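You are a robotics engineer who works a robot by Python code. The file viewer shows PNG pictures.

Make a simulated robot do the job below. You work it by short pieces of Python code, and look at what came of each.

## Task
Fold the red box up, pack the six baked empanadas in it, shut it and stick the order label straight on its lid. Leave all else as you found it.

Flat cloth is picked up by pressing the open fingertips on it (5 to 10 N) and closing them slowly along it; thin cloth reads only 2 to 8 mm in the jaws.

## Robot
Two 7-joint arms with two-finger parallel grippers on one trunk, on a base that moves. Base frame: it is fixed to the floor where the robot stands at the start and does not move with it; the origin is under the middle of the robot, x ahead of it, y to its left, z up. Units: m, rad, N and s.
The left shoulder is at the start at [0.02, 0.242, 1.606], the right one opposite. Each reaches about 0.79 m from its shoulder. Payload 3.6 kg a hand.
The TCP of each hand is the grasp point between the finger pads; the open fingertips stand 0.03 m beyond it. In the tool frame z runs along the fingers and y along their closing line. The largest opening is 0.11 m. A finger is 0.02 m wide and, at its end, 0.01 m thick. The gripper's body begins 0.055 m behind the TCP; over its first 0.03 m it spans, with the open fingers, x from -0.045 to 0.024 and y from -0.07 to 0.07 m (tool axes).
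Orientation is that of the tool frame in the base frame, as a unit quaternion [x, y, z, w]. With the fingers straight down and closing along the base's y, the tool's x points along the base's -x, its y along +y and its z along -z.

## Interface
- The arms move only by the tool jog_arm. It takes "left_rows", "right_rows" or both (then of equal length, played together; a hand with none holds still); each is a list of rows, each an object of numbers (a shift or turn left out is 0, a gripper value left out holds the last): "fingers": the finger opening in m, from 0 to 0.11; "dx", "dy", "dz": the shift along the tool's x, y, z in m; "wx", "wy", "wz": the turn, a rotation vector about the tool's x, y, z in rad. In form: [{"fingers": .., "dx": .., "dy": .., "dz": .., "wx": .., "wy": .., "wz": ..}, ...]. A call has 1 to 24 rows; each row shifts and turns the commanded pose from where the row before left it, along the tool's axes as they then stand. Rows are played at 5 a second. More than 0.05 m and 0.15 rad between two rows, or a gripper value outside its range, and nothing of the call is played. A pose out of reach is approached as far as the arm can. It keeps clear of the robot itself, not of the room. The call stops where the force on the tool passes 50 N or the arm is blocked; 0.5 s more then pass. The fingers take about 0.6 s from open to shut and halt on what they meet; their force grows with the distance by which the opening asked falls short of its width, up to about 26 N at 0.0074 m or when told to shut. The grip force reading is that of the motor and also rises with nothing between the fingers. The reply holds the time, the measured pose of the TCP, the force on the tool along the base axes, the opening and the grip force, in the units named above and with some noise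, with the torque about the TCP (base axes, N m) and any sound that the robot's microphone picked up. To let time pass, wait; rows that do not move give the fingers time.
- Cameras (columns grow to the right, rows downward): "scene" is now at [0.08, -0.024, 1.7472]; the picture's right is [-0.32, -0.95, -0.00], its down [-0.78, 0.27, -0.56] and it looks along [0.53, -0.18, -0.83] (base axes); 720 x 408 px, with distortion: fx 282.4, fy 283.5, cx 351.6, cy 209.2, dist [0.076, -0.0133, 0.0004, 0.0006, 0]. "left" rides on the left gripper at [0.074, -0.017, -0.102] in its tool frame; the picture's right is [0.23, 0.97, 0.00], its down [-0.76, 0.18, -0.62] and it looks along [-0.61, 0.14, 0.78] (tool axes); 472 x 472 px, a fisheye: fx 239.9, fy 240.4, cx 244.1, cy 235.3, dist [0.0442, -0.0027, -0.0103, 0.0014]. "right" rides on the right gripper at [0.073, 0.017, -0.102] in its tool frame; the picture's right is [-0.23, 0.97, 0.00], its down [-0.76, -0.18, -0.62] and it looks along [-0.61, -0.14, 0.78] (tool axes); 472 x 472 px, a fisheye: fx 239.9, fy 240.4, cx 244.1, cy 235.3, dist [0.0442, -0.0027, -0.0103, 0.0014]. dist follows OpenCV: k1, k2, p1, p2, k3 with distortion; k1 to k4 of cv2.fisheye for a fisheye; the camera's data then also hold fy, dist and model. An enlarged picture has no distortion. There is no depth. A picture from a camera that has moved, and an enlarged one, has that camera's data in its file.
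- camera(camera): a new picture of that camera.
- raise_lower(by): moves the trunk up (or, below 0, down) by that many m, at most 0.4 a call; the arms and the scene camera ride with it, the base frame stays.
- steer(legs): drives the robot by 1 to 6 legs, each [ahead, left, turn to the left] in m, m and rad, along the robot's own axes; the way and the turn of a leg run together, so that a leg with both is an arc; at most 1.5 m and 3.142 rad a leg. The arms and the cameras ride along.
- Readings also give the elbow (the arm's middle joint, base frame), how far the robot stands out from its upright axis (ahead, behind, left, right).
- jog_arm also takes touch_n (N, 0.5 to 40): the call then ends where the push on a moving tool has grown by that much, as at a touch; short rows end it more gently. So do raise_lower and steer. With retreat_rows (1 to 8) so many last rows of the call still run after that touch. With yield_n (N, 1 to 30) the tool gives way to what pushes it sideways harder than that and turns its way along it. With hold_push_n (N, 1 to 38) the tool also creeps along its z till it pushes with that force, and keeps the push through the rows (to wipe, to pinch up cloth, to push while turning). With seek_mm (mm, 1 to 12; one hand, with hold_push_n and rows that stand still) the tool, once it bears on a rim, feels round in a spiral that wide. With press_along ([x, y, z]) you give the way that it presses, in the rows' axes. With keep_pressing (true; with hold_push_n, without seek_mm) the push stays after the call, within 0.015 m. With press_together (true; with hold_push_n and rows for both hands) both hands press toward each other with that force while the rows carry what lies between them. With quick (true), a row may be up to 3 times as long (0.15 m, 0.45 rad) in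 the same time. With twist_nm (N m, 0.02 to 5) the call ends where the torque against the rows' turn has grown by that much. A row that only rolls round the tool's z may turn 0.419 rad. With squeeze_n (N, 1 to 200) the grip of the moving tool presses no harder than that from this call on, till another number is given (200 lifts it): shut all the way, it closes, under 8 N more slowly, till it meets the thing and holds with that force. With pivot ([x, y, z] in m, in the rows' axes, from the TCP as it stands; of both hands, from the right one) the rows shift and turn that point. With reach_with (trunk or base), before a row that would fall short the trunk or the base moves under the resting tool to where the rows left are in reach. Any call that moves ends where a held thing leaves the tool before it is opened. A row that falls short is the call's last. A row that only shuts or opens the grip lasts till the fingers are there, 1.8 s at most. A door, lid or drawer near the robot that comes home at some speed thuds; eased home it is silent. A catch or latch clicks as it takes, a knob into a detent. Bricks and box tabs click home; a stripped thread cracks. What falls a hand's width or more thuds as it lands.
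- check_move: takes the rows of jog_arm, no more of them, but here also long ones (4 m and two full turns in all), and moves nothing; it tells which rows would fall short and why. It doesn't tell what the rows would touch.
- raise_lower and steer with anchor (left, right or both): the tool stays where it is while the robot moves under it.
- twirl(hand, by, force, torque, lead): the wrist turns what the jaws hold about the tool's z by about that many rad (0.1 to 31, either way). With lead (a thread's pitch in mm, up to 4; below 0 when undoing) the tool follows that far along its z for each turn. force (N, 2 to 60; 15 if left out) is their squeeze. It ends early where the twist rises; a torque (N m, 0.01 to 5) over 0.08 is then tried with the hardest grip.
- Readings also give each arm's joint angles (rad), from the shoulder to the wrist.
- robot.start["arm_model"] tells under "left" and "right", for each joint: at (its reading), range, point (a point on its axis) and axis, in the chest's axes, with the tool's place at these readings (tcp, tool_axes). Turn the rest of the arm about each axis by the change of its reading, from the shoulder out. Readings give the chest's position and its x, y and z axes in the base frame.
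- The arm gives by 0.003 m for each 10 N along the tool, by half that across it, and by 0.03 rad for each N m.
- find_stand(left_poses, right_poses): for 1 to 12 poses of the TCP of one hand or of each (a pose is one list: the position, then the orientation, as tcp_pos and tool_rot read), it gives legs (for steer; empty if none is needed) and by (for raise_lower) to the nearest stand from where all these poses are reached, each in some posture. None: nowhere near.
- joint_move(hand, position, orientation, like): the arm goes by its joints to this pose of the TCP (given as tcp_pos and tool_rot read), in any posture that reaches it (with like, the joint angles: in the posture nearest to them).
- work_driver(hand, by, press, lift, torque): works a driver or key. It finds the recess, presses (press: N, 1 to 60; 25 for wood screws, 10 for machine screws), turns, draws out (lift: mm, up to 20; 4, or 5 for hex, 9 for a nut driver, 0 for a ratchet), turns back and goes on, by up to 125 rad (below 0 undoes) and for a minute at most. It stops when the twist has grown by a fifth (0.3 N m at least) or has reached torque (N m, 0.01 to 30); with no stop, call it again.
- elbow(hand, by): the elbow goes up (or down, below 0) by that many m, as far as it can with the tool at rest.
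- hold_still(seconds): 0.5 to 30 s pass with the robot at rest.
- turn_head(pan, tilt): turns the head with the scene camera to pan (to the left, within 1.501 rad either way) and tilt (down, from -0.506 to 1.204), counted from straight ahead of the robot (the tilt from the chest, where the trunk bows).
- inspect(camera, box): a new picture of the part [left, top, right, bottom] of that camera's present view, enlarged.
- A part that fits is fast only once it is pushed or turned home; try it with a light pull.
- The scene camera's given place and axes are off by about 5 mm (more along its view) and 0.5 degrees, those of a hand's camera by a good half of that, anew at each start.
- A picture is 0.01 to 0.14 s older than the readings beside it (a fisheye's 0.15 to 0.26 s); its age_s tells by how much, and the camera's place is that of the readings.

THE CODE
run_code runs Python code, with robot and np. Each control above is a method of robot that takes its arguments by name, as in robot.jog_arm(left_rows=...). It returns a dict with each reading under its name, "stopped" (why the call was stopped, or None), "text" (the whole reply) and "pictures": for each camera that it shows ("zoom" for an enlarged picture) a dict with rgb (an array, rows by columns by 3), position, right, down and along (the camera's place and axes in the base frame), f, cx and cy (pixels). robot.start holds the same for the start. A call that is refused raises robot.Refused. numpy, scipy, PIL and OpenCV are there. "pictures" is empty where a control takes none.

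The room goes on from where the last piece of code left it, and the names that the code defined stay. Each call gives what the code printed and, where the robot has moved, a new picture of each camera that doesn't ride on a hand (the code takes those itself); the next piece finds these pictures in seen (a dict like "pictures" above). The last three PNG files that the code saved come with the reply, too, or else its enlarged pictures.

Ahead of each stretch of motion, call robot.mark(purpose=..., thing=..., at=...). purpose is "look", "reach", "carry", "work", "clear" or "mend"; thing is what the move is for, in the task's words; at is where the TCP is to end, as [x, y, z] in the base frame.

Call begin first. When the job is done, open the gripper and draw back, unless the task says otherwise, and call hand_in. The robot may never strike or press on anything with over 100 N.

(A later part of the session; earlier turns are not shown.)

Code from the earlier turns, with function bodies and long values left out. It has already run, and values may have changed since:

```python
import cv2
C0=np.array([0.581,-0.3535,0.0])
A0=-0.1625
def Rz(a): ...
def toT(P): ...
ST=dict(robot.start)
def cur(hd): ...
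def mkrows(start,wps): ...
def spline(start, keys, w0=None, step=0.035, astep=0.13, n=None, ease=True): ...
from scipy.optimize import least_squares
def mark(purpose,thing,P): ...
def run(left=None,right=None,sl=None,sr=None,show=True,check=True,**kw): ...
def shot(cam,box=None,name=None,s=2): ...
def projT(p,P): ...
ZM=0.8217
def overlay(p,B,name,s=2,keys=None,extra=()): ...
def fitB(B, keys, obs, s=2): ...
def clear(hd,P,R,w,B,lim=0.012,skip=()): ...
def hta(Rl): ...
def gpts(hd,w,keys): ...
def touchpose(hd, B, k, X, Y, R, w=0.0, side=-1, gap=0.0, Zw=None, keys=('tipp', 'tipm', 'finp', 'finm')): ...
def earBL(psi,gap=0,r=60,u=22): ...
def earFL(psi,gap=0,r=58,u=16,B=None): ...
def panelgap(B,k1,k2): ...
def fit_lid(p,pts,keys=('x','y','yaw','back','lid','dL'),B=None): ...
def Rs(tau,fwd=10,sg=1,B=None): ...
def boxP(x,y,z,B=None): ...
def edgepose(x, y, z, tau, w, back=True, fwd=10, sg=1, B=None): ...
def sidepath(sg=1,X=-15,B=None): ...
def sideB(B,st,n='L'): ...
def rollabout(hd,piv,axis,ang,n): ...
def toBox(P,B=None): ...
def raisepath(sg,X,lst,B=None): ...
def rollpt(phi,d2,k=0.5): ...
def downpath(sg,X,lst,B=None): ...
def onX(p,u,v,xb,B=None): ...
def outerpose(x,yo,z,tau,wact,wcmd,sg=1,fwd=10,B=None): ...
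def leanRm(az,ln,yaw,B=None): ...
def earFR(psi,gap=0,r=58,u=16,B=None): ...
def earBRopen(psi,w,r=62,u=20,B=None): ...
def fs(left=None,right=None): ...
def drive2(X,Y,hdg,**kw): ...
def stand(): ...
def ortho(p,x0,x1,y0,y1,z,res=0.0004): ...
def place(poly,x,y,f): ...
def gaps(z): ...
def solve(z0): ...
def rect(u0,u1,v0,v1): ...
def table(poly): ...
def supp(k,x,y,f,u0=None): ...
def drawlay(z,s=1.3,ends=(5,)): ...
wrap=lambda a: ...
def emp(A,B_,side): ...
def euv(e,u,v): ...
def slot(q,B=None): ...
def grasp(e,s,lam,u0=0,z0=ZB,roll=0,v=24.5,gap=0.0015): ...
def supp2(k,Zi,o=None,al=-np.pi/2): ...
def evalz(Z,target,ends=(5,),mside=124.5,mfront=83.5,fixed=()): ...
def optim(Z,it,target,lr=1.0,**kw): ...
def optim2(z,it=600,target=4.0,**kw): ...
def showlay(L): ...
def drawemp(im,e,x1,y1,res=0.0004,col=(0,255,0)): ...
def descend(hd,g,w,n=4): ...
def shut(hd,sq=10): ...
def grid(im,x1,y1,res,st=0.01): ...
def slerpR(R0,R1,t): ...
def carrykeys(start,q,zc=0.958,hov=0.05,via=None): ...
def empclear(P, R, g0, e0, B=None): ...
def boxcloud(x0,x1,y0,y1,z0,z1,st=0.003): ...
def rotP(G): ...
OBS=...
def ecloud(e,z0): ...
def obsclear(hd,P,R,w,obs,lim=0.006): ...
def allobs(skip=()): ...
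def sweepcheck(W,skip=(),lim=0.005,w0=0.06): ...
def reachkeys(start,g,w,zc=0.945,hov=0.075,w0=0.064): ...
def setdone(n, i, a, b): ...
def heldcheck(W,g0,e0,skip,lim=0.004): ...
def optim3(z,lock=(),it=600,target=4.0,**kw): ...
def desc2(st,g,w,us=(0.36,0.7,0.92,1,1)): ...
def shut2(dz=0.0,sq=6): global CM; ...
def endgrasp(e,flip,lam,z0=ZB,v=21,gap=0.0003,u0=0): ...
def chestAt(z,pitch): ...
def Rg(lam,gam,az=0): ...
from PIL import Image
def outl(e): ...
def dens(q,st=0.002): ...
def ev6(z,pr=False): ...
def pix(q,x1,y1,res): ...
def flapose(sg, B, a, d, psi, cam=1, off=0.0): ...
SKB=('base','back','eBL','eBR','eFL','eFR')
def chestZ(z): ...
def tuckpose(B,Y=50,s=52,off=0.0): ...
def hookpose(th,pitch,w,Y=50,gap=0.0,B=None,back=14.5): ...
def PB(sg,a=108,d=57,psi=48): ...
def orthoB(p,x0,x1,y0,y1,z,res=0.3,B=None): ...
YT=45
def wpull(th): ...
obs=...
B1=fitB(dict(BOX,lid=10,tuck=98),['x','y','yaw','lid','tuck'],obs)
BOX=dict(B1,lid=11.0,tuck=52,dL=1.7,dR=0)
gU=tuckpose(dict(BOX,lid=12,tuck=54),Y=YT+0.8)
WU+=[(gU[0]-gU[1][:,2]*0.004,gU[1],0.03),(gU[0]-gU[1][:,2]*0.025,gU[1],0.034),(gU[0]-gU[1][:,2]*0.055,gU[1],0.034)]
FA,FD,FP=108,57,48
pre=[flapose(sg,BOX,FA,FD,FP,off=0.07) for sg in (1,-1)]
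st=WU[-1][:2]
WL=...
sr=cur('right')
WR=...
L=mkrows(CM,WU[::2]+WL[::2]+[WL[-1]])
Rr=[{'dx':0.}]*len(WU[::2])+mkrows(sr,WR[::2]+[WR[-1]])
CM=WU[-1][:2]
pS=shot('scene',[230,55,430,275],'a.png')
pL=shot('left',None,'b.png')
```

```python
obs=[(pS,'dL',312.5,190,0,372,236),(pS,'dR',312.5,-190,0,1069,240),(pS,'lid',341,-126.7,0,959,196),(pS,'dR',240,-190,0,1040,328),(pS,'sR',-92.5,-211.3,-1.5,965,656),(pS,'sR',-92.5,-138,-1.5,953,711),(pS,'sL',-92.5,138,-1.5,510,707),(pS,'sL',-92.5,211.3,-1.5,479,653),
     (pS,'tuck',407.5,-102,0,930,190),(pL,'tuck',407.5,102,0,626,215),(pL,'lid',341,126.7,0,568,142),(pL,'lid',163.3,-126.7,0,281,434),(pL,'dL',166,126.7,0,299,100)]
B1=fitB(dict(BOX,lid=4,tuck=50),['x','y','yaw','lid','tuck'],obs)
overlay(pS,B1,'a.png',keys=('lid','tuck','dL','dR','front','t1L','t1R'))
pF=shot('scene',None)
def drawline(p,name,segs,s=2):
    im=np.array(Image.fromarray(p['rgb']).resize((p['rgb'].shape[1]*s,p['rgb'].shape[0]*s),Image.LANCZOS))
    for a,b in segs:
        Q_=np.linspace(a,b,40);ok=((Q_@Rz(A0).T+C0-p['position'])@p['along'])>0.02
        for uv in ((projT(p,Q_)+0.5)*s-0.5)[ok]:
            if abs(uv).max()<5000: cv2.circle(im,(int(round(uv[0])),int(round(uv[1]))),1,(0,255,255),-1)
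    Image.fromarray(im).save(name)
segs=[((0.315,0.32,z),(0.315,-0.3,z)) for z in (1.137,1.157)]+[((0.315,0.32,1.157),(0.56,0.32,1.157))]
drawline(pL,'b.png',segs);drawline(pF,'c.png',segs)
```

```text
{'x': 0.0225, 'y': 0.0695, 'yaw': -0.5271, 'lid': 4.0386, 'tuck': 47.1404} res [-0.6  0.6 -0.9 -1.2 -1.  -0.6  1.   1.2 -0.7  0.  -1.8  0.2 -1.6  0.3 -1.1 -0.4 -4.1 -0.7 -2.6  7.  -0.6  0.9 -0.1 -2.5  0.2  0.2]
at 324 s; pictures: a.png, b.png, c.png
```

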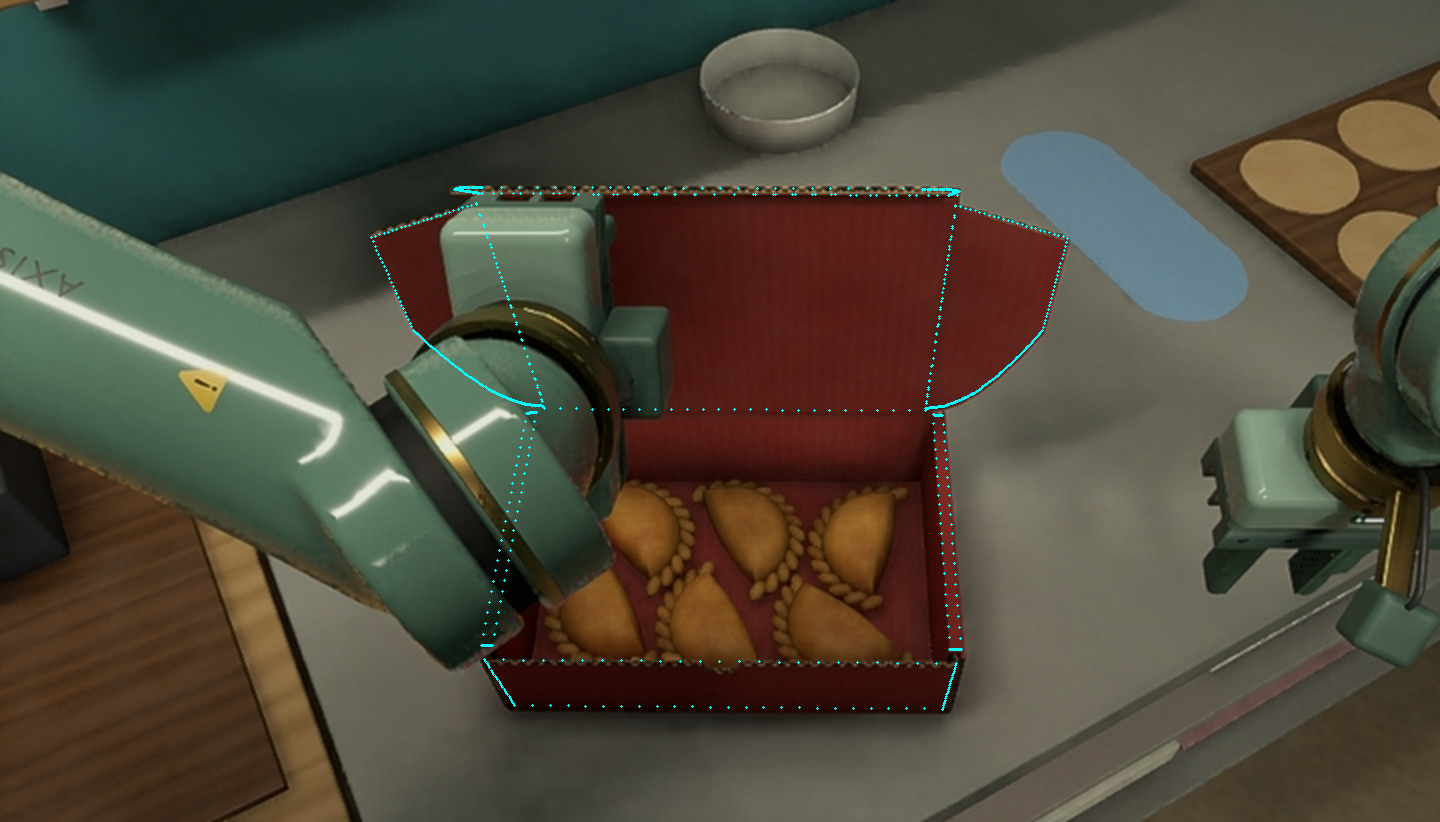

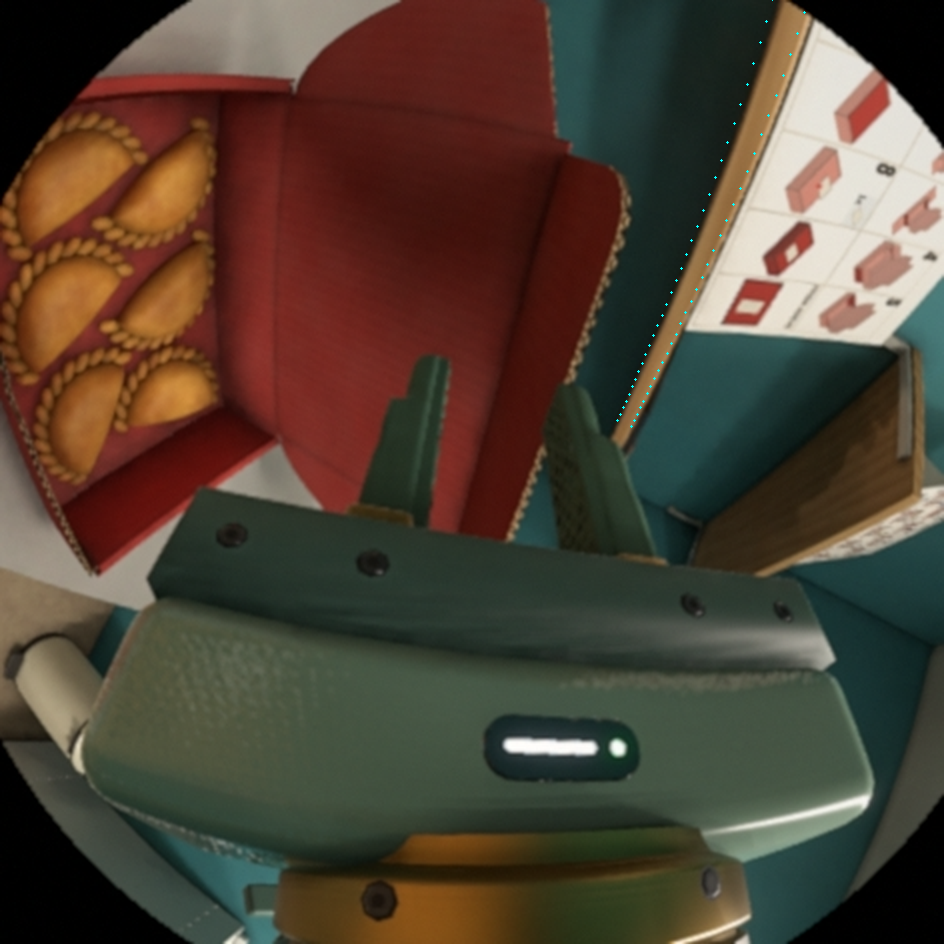

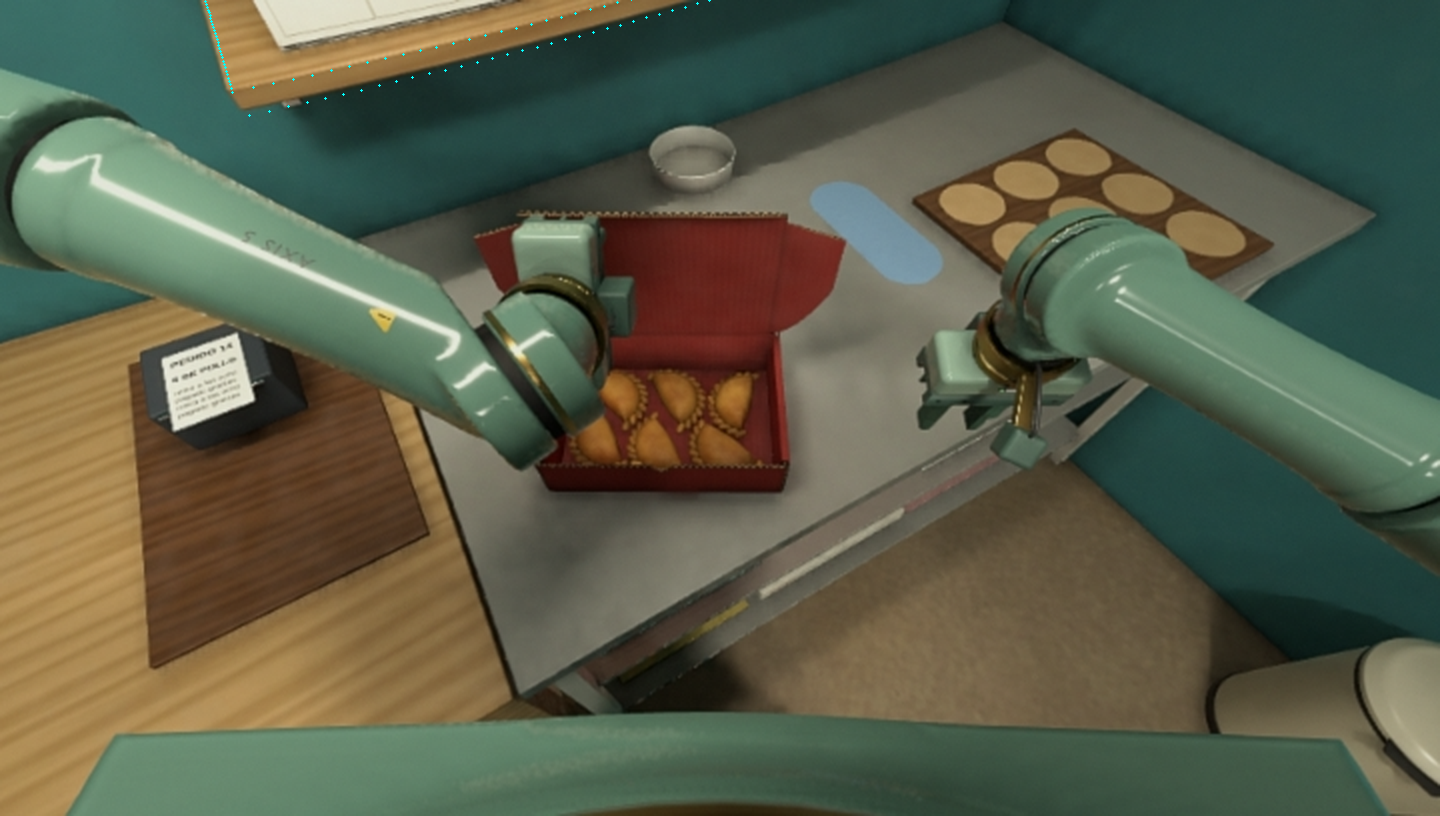

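```python
def shres(x):
    X,zb,zt,Yc=x;o=[]
    for p,z,pts in ((pL,zb,[(781,0),(612,445)]),(pL,zt,[(806,10),(628,447)]),(pF,zb,[(242,109),(680,2)]),(pF,zt,[(228,91),(600,1)])):
        for u,v in pts:
            Q_=np.linspace((X,0.4,z),(X,-0.6,z),2000);uv=(projT(p,Q_)+0.5)*2-0.5;i=np.argmin(np.linalg.norm(uv-[u,v],axis=1));i=min(i,len(uv)-2)
            t=uv[i+1]-uv[i];t/=np.linalg.norm(t);o.append(float(t[0]*(v-uv[i][1])-t[1]*(u-uv[i][0])))
    o+=list((projT(pF,np.array([X,Yc,zt]))[0]+0.5)*2-0.5-[228,91])
    return o
s_=least_squares(shres,[0.315,1.14,1.16,0.32],x_scale=0.005,diff_step=1e-3);print(s_.x,np.round(s_.fun,1))
Xs,zb,zt,Yc=s_.x
OBS['shelf']=boxcloud(min(Xs,0.315)-0.002,0.40,0.0,max(Yc,0.32)+0.003,min(zb,1.14),zt+0.002,st=0.006)
BOX=dict(B1);BOX['x']=0.0218
for t in (4,10,15,18):
    for off in (0,0.03,0.055):
        g=flapose(1,dict(BOX,lid=t),FA,FD,FP,off=off);print(t,off,g[0]-0.19*g[1][:,2],obsclear('left',g[0],g[1],0.034,{'shelf':OBS['shelf']},0.08)[:2])
for a,d,psi in ((108,57,48),(105,58,50),(112,57,46),(115,58,45),(105,56,46)):
    o=[]
    for t,f in ((5,60),(5,80),(5,92),(36,92),(42,92),(46,92)):
        B=dict(BOX,lid=t,dL=f);g=flapose(1,B,a,d,psi);o.append(clear('left',g[0],g[1],0.014,B,0.04,skip=SKB+('dL','dR','sR','t1R','t2R'))[0])
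    print(a,d,psi,o)
```

```text
[0.315 1.143 1.159 0.322] [ 0.9 -1.8  2.1 -5.6 -0.3  0.   1.4 -3.1 -0.3 -1.4]
4 0 [0.244 0.3   1.143] [(-6.7, 'wrist2', 'shelf'), (38.7, 'wrist', 'shelf')]
4 0.03 [0.253 0.318 1.165] [(-6.7, 'wrist2', 'shelf'), (20.1, 'wrist', 'shelf')]
4 0.055 [0.26  0.333 1.184] [(-6.4, 'wrist2', 'shelf'), (4.6, 'wrist', 'shelf')]
10 0 [0.222 0.313 1.14 ] [(18.6, 'wrist2', 'shelf'), (54.8, 'wrist', 'shelf')]
10 0.03 [0.228 0.332 1.162] [(18.6, 'wrist2', 'shelf'), (37.1, 'wrist', 'shelf')]
10 0.055 [0.234 0.348 1.18 ] [(18.7, 'wrist2', 'shelf'), (24.1, 'body', 'shelf')]
15 0 [0.203 0.323 1.135] [(39.1, 'wrist2', 'shelf'), (67.8, 'wrist', 'shelf')]
15 0.03 [0.208 0.344 1.157] [(39.1, 'wrist2', 'shelf'), (51.1, 'body', 'shelf')]
15 0.055 [0.213 0.361 1.175] [(38.6, 'body', 'shelf'), (39.7, 'wrist2', 'shelf')]
18 0 [0.192 0.33  1.132] [(51.1, 'wrist2', 'shelf'), (74.8, 'body', 'shelf')]
18 0.03 [0.196 0.351 1.153] [(51.1, 'wrist2', 'shelf'), (58.8, 'body', 'shelf')]
18 0.055 [0.2   0.368 1.171] [(48.5, 'body', 'shelf'), (52.2, 'wrist2', 'shelf')]
108 57 48 [(28.8, 'tipm', 'lid'), (28.8, 'tipm', 'lid'), (27.4, 'tipm', 'lid'), (20.1, 'cam', 'front'), (16.5, 'cam', 'front'), (9.6, 'body', 't1L')]
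105 58 50 [(30.3, 'tipm', 'lid'), (30.3, 'tipm', 'lid'), (29.0, 'tipm', 'lid'), (21.2, 'cam', 'front'), (16.9, 'cam', 'front'), (8.8, 'body', 't1L')]
112 57 46 [(28.3, 'tipm', 'lid'), (28.3, 'tipm', 'lid'), (26.9, 'tipm', 'lid'), (20.4, 'cam', 'front'), (17.5, 'cam', 'front'), (10.5, 'body', 't1L')]
115 58 45 [(29.0, 'tipm', 'lid'), (29.0, 'tipm', 'lid'), (27.6, 'tipm', 'lid'), (21.9, 'cam', 'front'), (19.4, 'cam', 'front'), (11.0, 'body', 't1L')]
105 56 46 [(27.3, 'tipm', 'lid'), (27.3, 'tipm', 'lid'), (25.9, 'tipm', 'lid'), (14.7, 'cam', 'front'), (12.1, 'cam', 'front'), (6.3, 'body', 't1L')]
at 324 s; pictures: none, as the robot has not moved
```

```python
for a,d,psi in ((115,57,50),(118,57,48),(120,57,50),(112,57,52)):
    o=[]
    for t,f in ((5,60),(5,92),(42,92),(46,92),(50,92)):
        B=dict(BOX,lid=t,dL=f);g=flapose(1,B,a,d,psi);o.append(clear('left',g[0],g[1],0.014,B,0.04,skip=SKB+('dL','dR','sR','t1R','t2R'))[0])
    print(a,d,psi,o)
FA,FD,FP=117,56,48
def fl(sg,t,f=0,off=0.0): return flapose(sg,dict(BOX,lid=t,dL=f,dR=f),FA,FD,FP,off=off)
waitL=fl(1,17,0,0.07);st=CM;sr=cur('right')
preR=fl(-1,4,0,0.062);gR=fl(-1,4,0)
WR=spline(sr,[((sr[0]+preR[0])/2+boxP(0,-14,10)-boxP(0,0,0),slerpR(sr[1],preR[1],0.6),0.034),(preR[0]+boxP(-5,-3,2)-boxP(0,0,0),preR[1],0.034),fl(-1,4,0,0.03)+(0.034,),gR+(0.03,)],w0=0.034,step=0.028,astep=0.125)
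WL=spline(st,[(boxP(-38,115,292),slerpR(st[1],waitL[1],0.32),0.034),(boxP(0,200,272),slerpR(st[1],waitL[1],0.75),0.034),(waitL[0],waitL[1],0.034)],w0=0.034,n=len(WR))
print(len(WR))
for w_,v_ in zip(WL,WR):
    print(toBox(w_[0]),clear('left',w_[0],w_[1],0.034,BOX,0.025)[:1],obsclear('left',w_[0],w_[1],0.034,OBS,0.05)[:1],toBox(v_[0]),clear('right',v_[0],v_[1],v_[2],BOX,0.025)[:1])
FOLD=[(14,5),(12.5,13),(10.5,21),(8.5,29),(7,37),(6,45),(5,53),(5,61),(5,69),(5,77),(5,85),(6,90),(8,92)]
PULL=[(12,92),(17,92),(23,92),(29,92),(35,92),(40,92),(44,92),(45,92)]
for t,f in FOLD[:7]: g=fl(1,t,f);print(t,f,obsclear('left',g[0],g[1],0.004,{'shelf':OBS['shelf']},0.08)[:1],panelgap(dict(BOX,lid=t,dL=f),'dL','t1L'))
L=WL[3::4]+[WL[-1],fl(1,15)]+[fl(1,*a) for a in FOLD[1::2]+PULL[1::2]]+[fl(1,45,90,0.05)]
Rr=WR[3::4]+[WR[-1],fl(-1,15)]+[fl(-1,*a) for a in FOLD[1::2]+PULL[1::2]]+[fl(-1,45,90,0.05)]
print(robot.check_move(left_rows=mkrows(CM,L),right_rows=mkrows(sr,Rr))['text'])
```

```text
115 57 50 [(29.4, 'tipm', 'lid'), (25.2, 'pack', 'tuck'), (23.9, 'cam', 'front'), (16.6, 'body', 't1L'), (4.1, 'body', 't1L')]
118 57 48 [(28.8, 'tipm', 'lid'), (25.9, 'pack', 'tuck'), (23.9, 'cam', 'front'), (16.8, 'body', 't1L'), (4.2, 'body', 't1L')]
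120 57 50 [(29.4, 'tipm', 'lid'), (22.0, 'pack', 'tuck'), (22.0, 'pack', 'tuck'), (20.3, 'body', 't1L'), (7.8, 'body', 'sL')]
112 57 52 [(29.9, 'tipm', 'lid'), (24.3, 'pack', 'tuck'), (23.7, 'cam', 'front'), (16.5, 'body', 't1L'), (4.1, 'body', 't1L')]
18
[-38.5  53.2 293.4] [] [] [ -77.6 -290.1  167.3] []
[-40.   66.6 293.3] [] [] [ -69.4 -290.4  172.8] []
[-40.7  79.8 293.1] [] [] [ -60.4 -290.   178.2] []
[-40.5  92.8 292.8] [] [] [ -50.9 -288.8  183.6] []
[-39.5 105.3 292.4] [] [] [ -40.9 -286.8  189. ] []
[-37.6 117.3 291.9] [] [] [ -30.5 -284.   194.2] []
[-35.1 129.8 290.9] [] [] [ -19.9 -280.5  199.5] []
[-31.9 143.1 289.2] [] [] [  -9.2 -276.1  204.6] []
[-28.  156.5 286.8] [] [] [   1.5 -271.   209.7] []
[-23.  169.4 283.8] [] [] [  13.4 -264.7  215.4] []
[-17.  181.2 280.4] [] [] [  27.2 -257.2  221.8] []
[ -9.6 191.5 276.5] [] [] [  42. -249.  228.] []
[ -0.7 199.5 272.3] [] [] [  56.8 -240.7  233.3] []
[  9.4 206.2 266.8] [] [] [  70.9 -232.7  236.7] [(16.1, 'tipm', 'dR')]
[ 20.2 213.1 258.9] [] [] [  82.8 -224.6  236.1] [(14.7, 'tipm', 'dR')]
[ 31.7 220.2 249.3] [(25.0, 'tipp', 'dL')] [] [  86.1 -205.4  214.8] [(15.4, 'tipm', 'dR')]
[ 41.8 226.3 240.4] [(16.9, 'tipp', 'dL')] [(49.2, 'body', 'shelf')] [  87.5 -190.5  198.3] [(13.7, 'finp', 'dR')]
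[ 47.3 229.5 235.5] [(13.5, 'tipp', 'dL')] [(39.5, 'body', 'shelf')] [  87.4 -182.7  189.6] [(13.4, 'finp', 'dR')]
14 5 [(48.6, 'wrist2', 'shelf')] 1.0
12.5 13 [(74.0, 'wrist2', 'shelf')] 0.4
10.5 21 [] -0.2
8.5 29 [] -0.5
7 37 [] -0.7
6 45 [] -0.7
5 53 [] -0.5
every row is in reach
at 324 s; pictures: scene
```

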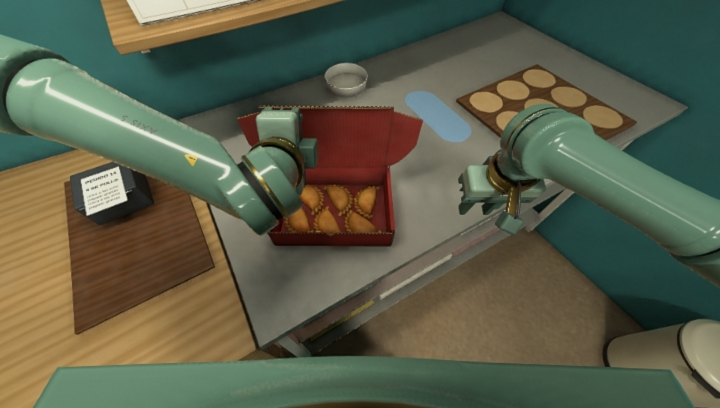

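```python
mark('reach','dust flaps of the red box',gR[0])
r=run(left=WL,right=WR,sl=CM,sr=sr);CM=WL[-1][:2];CR=gR
print(toBox(cur('left')[0]),toBox(CM[0]),toBox(cur('right')[0]),toBox(CR[0]))
print(ST['left_joint angles'],toT(ST['left_elbow']),ST['right_joint angles'],toT(ST['right_elbow']))
pS=shot('scene',[230,55,430,275]);pL=shot('left');pR=shot('right')
KK=('lid','tuck','dL','dR','front','t1L','t1R')
overlay(pS,BOX,'a.png',keys=KK);overlay(pL,BOX,'b.png',keys=KK);overlay(pR,BOX,'c.png',keys=KK)
```

```text
t=328.0 stopped=None
left P=[0.18  0.244 1.056] z=[-0.166 -0.68  -0.714] y=[ 0.83  -0.488  0.272] F=[-0.4 -0.5 -0.9] T=[ 0.04  0.01 -0.01] w=0.0340 g=0.1
right P=[ 0.006 -0.131  1.012] z=[ 0.362  0.562 -0.744] y=[-0.864  0.502 -0.041] F=[ 0.2 -0.4 -0.3] T=[ 0.   -0.02  0.  ] w=0.0298 g=0.0
left joints allow a turn about the tool's z of: [1.745, -4.538]
right joints allow a turn about the tool's z of: [3.84, -2.269]
stops so far: 1
[ 49.  230.  234.6] [ 47.3 229.5 235.5] [  87.3 -181.5  190.7] [  87.4 -182.7  189.6]
[1.621, 0.979, -1.84, 1.361, 2.683, -1.068, -1.396] [0.014 0.572 1.271] [0.981, 0.325, -0.574, 1.066, 1.888, -1.798, -0.663] [-0.341 -0.161  1.116]
at 328 s; pictures: scene, a.png, b.png, c.png
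```

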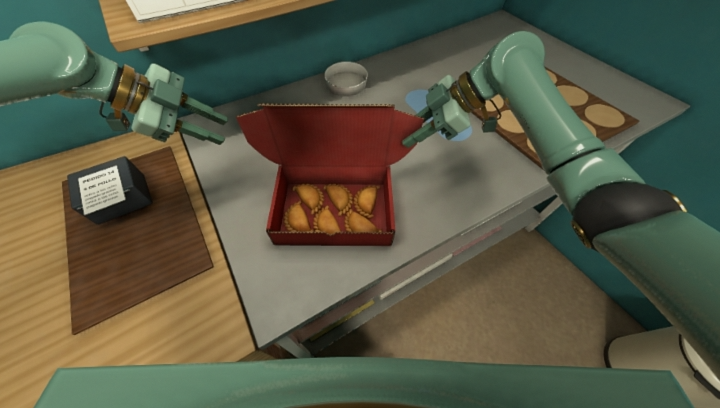

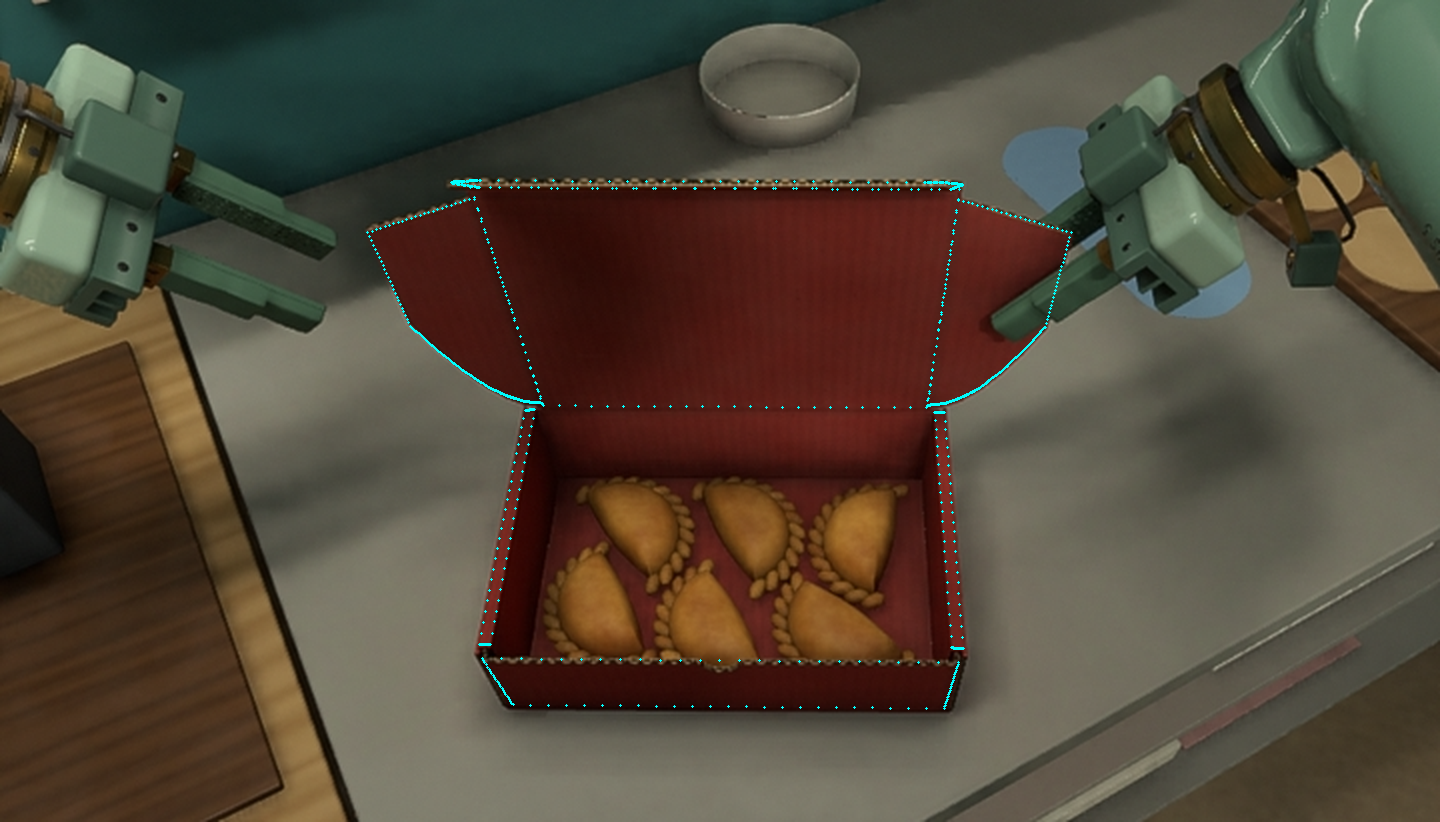

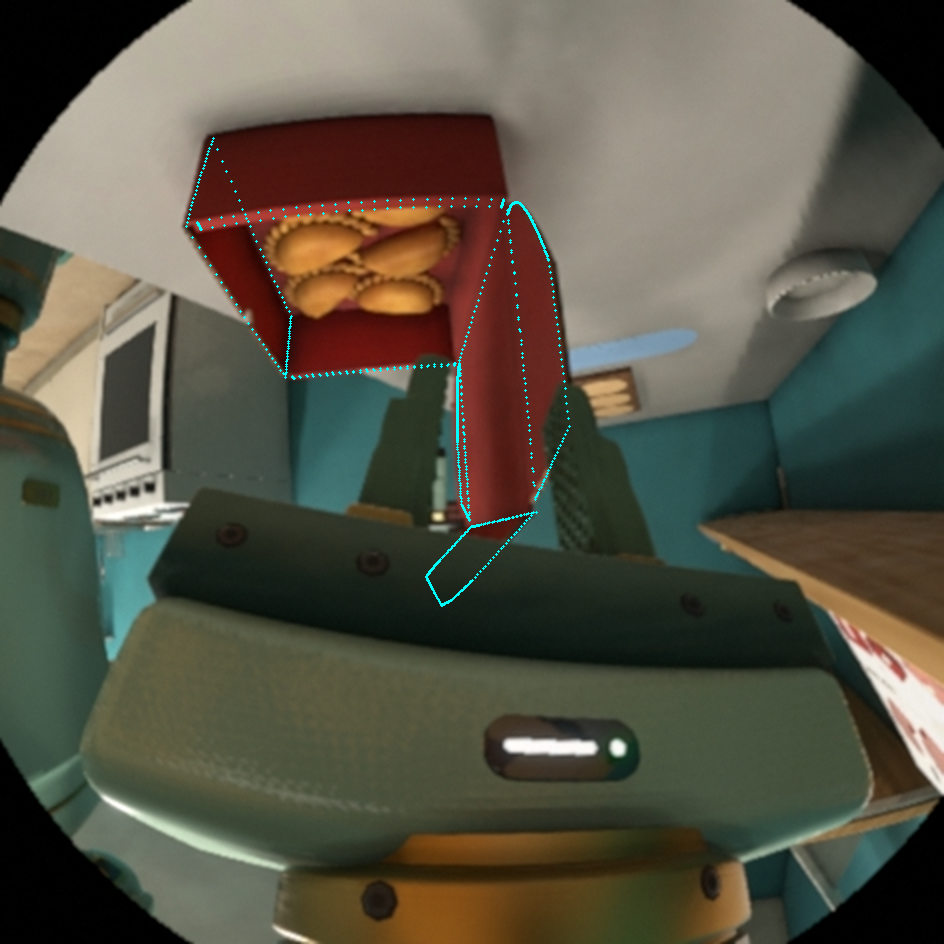

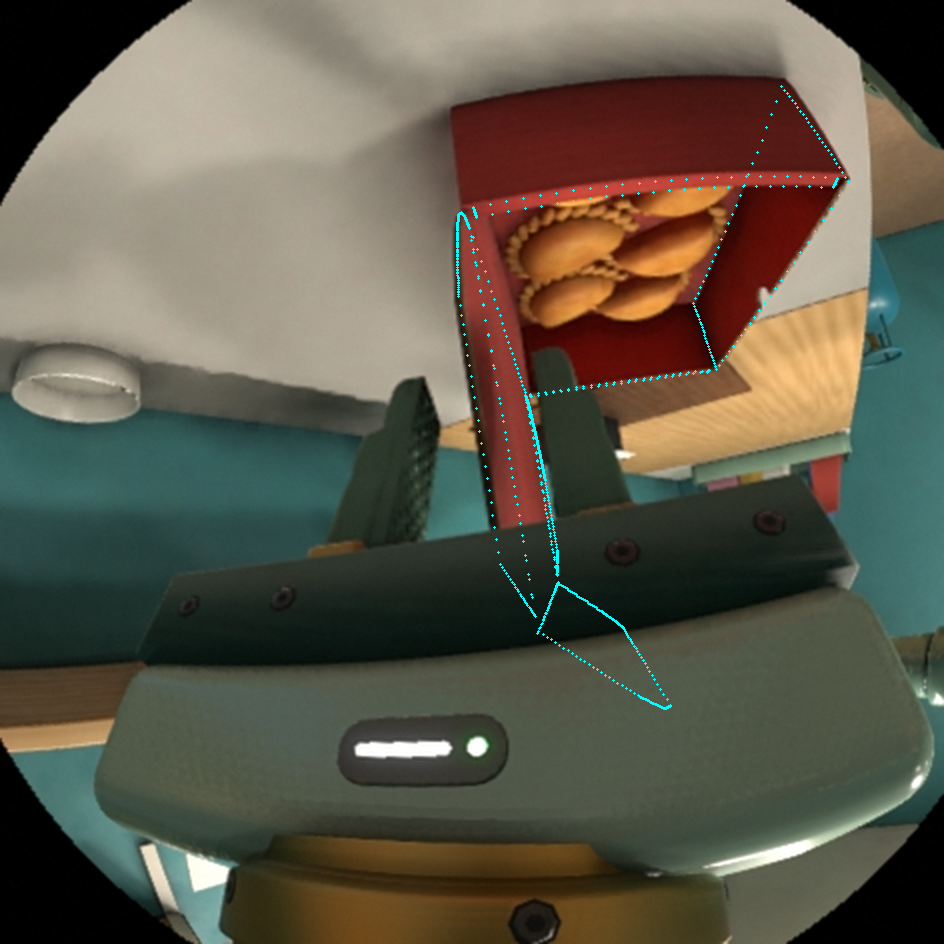

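```python
WR=[gR+(0.0,),gR+(0.0,),gR+(0.0,)]+[fl(-1,t,0) for t in (6,10,13.5,15,15)]
mark('work','lid of the red box',WR[-1][0])
r=run(right=WR,sr=CR,squeeze_n=200);CR=WR[-1][:2]
pS=shot('scene',[230,55,430,275]);pL=shot('left');pR=shot('right')
Bt=dict(BOX,lid=15)
overlay(pS,Bt,'a.png',keys=KK);overlay(pL,Bt,'b.png',keys=KK)
print(toBox(cur('right')[0]),toBox(CR[0]))
```

```text
t=330.2 stopped=None
left P=[0.18  0.243 1.056] z=[-0.166 -0.68  -0.714] y=[ 0.83  -0.488  0.272] F=[-0.5  0.3  0.4] T=[ 0.01 -0.01  0.01] w=0.0340 g=0.1
right P=[-0.013 -0.12   1.009] z=[ 0.487  0.491 -0.722] y=[-0.839  0.492 -0.232] F=[0.5 0.3 0.7] T=[-0.01 -0.02 -0.03] w=0.0023 g=25.9
right joints allow a turn about the tool's z of: [3.84, -2.269]
stops so far: 1
[  64.8 -181.   187.1] [  65.2 -182.7  186.4]
at 330 s; pictures: scene, a.png, b.png
```

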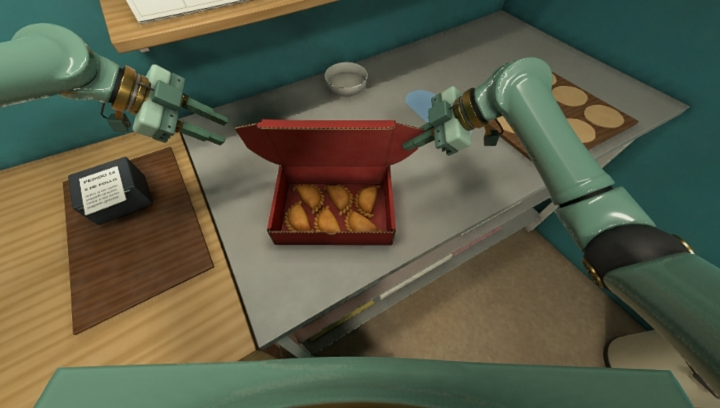

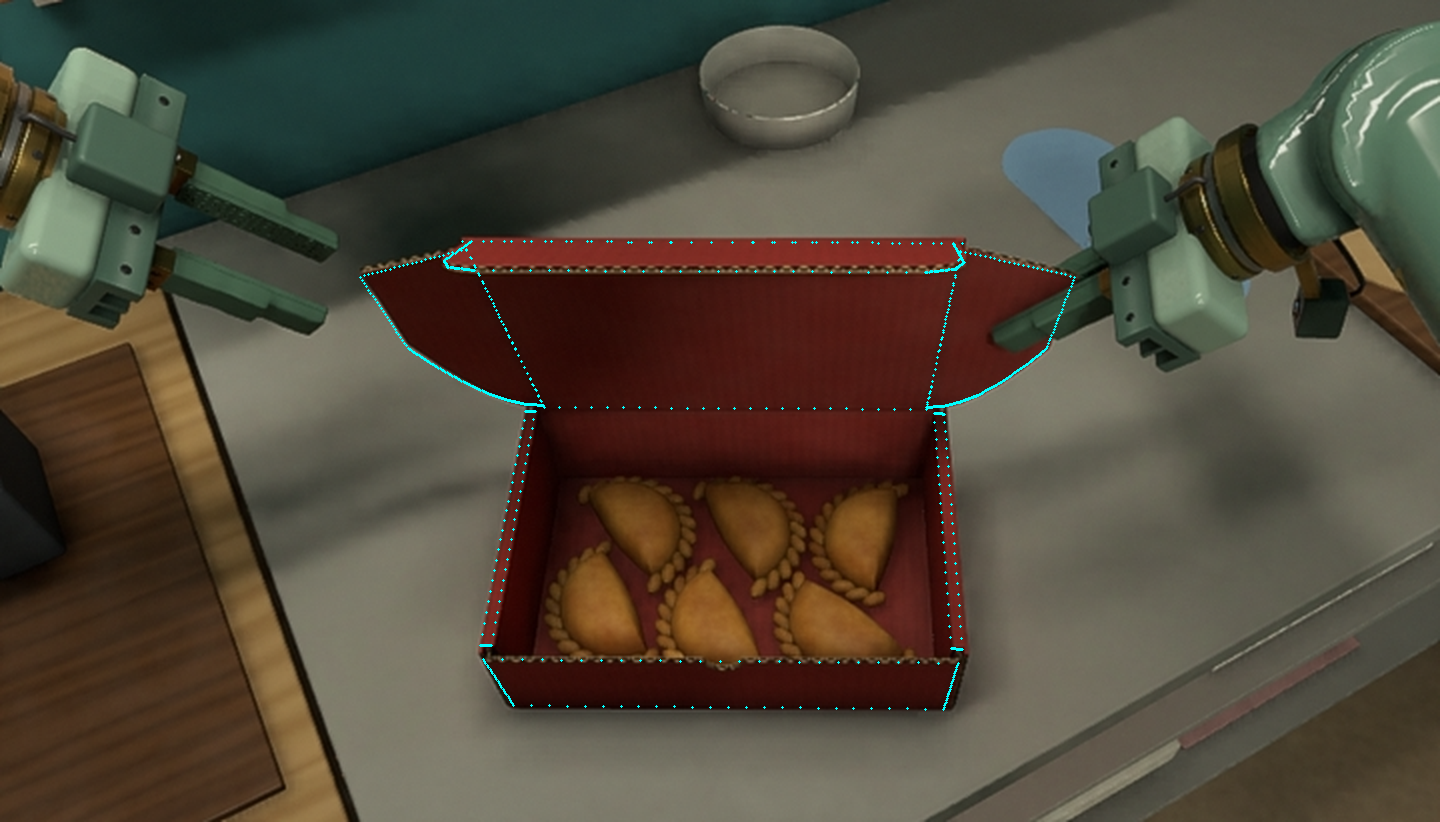

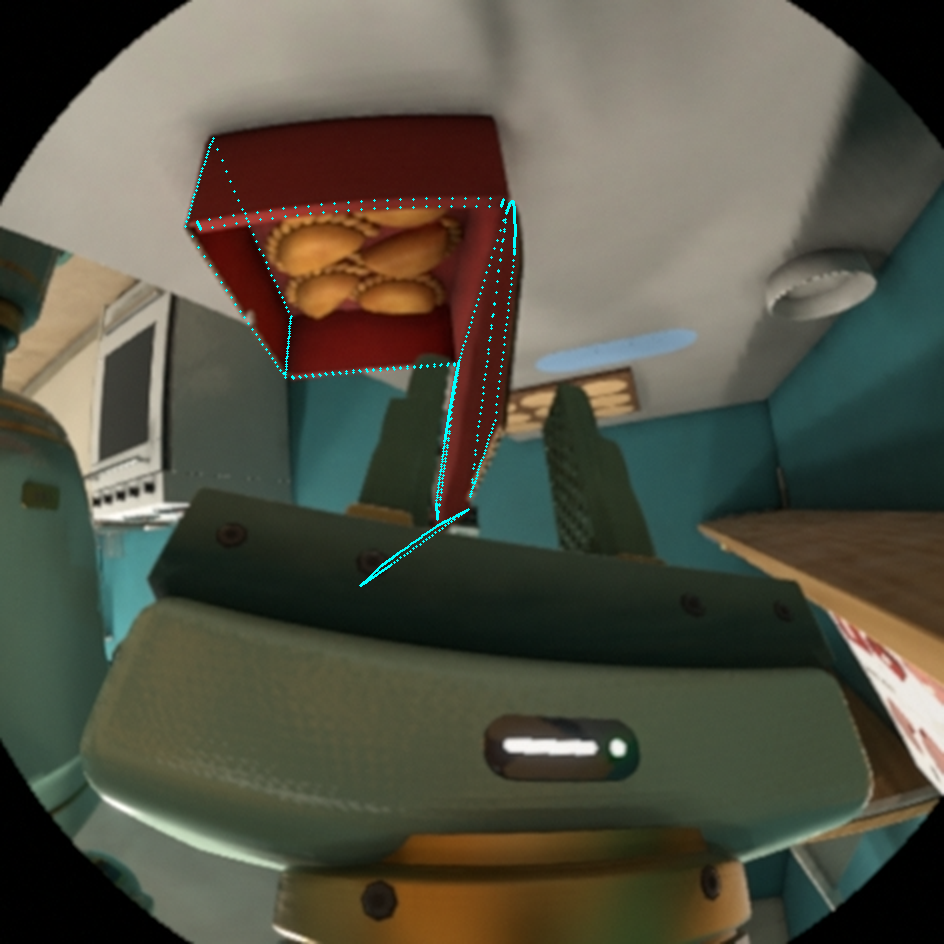

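```python
gL=fl(1,14.7,0)
WL=desc2(CM,gL,0.03,us=(0.25,0.58,0.86,1))+[gL+(0.0,),gL+(0.0,),gL+(0.0,)]
mark('reach','dust flap of the red box',gL[0])
r=run(left=WL,sl=CM,squeeze_n=200);CM=gL
pS=shot('scene',[230,55,430,275]);pL=shot('left');pR=shot('right')
overlay(pS,Bt,'a.png',keys=KK);overlay(pL,Bt,'b.png',keys=KK);overlay(pR,Bt,'c.png',keys=KK)
print(toBox(cur('left')[0]),toBox(CM[0]),toBox(cur('right')[0]),toBox(CR[0]))
print(ST['left_joint angles'],toT(ST['left_elbow']))
```

```text
t=332.2 stopped=None
left P=[0.17  0.194 1.006] z=[-0.194 -0.665 -0.721] y=[ 0.84  -0.493  0.229] F=[ 0.   1.  -0.5] T=[-0.05  0.01 -0.06] w=0.0024 g=26.2
right P=[-0.013 -0.119  1.009] z=[ 0.486  0.49  -0.724] y=[-0.839  0.492 -0.231] F=[0.9 0.2 2.4] T=[ 0.01  0.03 -0.05] w=0.0023 g=25.6
left joints allow a turn about the tool's z of: [1.92, -4.538]
stops so far: 1
[ 65.5 182.3 184.8] [ 65.8 182.7 186.6] [  64.7 -181.   187.2] [  65.2 -182.7  186.4]
[1.414, 0.822, -1.66, 1.236, 2.557, -1.058, -1.333] [0.023 0.525 1.228]
at 332 s; pictures: scene, a.png, b.png, c.png
```

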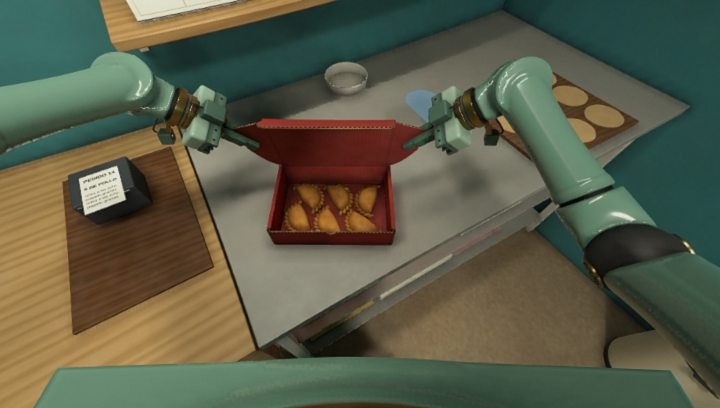

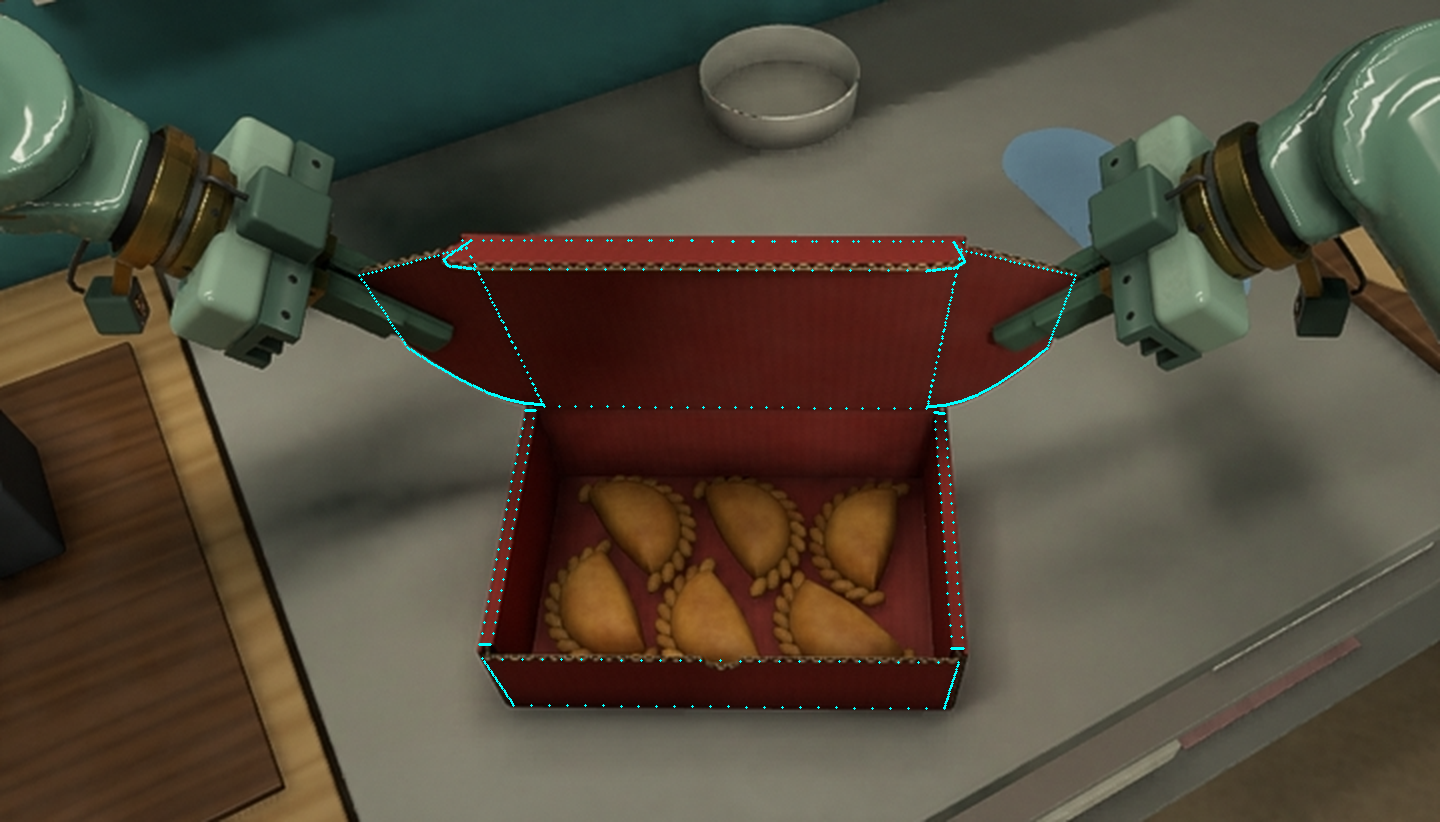

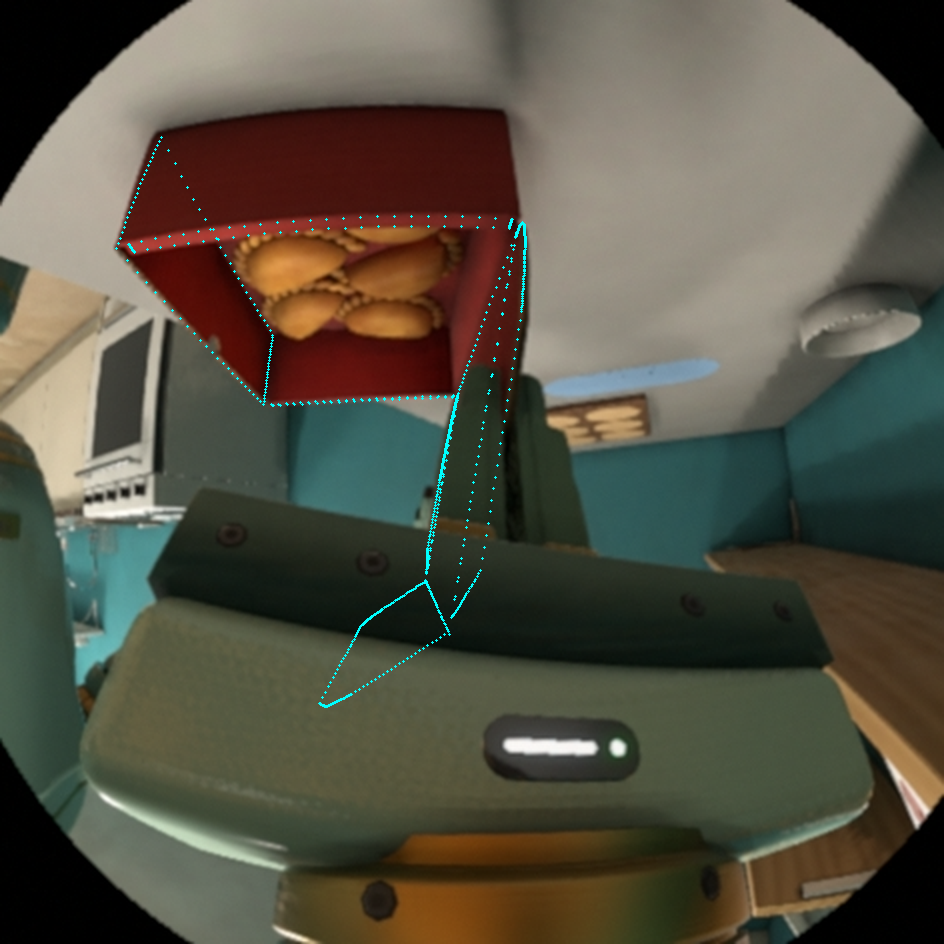

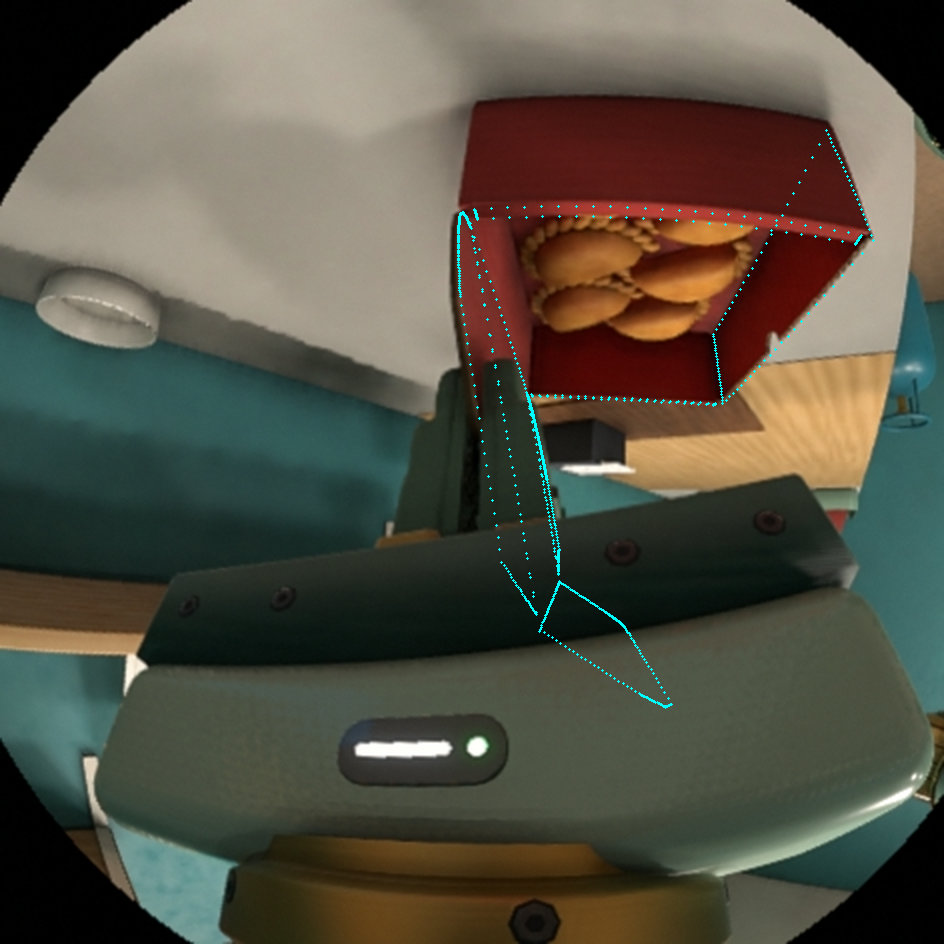

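```python
FOLD=[(14.3,4),(12.5,11),(10,18),(7.5,25),(5,32),(3.5,40),(3,48),(3,56),(3,64),(3,72),(3,80),(3.5,87),(4.5,92),(5,93)]
WL=[fl(1,*a) for a in FOLD];WR=[fl(-1,*a) for a in FOLD]
mark('work','dust flaps of the red box',WL[-1][0])
r=run(left=WL,right=WR,sl=CM,sr=CR);CM=WL[-1];CR=WR[-1]
Bt=dict(BOX,lid=5,dL=93,dR=93)
pS=shot('scene',[230,55,430,275]);pL=shot('left');pR=shot('right')
overlay(pS,Bt,'a.png',keys=KK);overlay(pL,Bt,'b.png',keys=KK);overlay(pR,Bt,'c.png',keys=KK)
print(toBox(cur('left')[0]),toBox(CM[0]),toBox(cur('right')[0]),toBox(CR[0]))
print(ST['left_joint angles'],toT(ST['left_elbow']),ST['right_joint angles'],toT(ST['right_elbow']))
```

```text
t=335.3 stopped=None
left P=[0.11  0.161 1.007] z=[ 0.642 -0.329 -0.693] y=[ 0.452  0.892 -0.005] F=[ 2.1  2.6 -2.5] T=[ 0.06 -0.18  0.09] w=0.0024 g=25.8
right P=[-0.015 -0.052  1.009] z=[ 0.599 -0.392 -0.699] y=[0.55  0.835 0.003] F=[ 0.5 -1.6  4.8] T=[-0.01 -0.03  0.  ] w=0.0023 g=25.5
left joints allow a turn about the tool's z of: [5.411, -2.269]
right joints allow a turn about the tool's z of: [0.524, -5.585]
stops so far: 1
[ 30.3 123.9 185.2] [ 29.5 123.8 186. ] [  29.6 -123.4  186.9] [  29.5 -123.8  186. ]
[1.421, 0.724, -1.796, 1.953, 0.836, -1.435, 2.03] [0.027 0.497 1.226] [0.473, -0.007, -0.597, 1.819, 0.316, -1.834, 1.206] [-0.384 -0.016  1.013]
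at 335 s; pictures: scene, a.png, b.png, c.png
```

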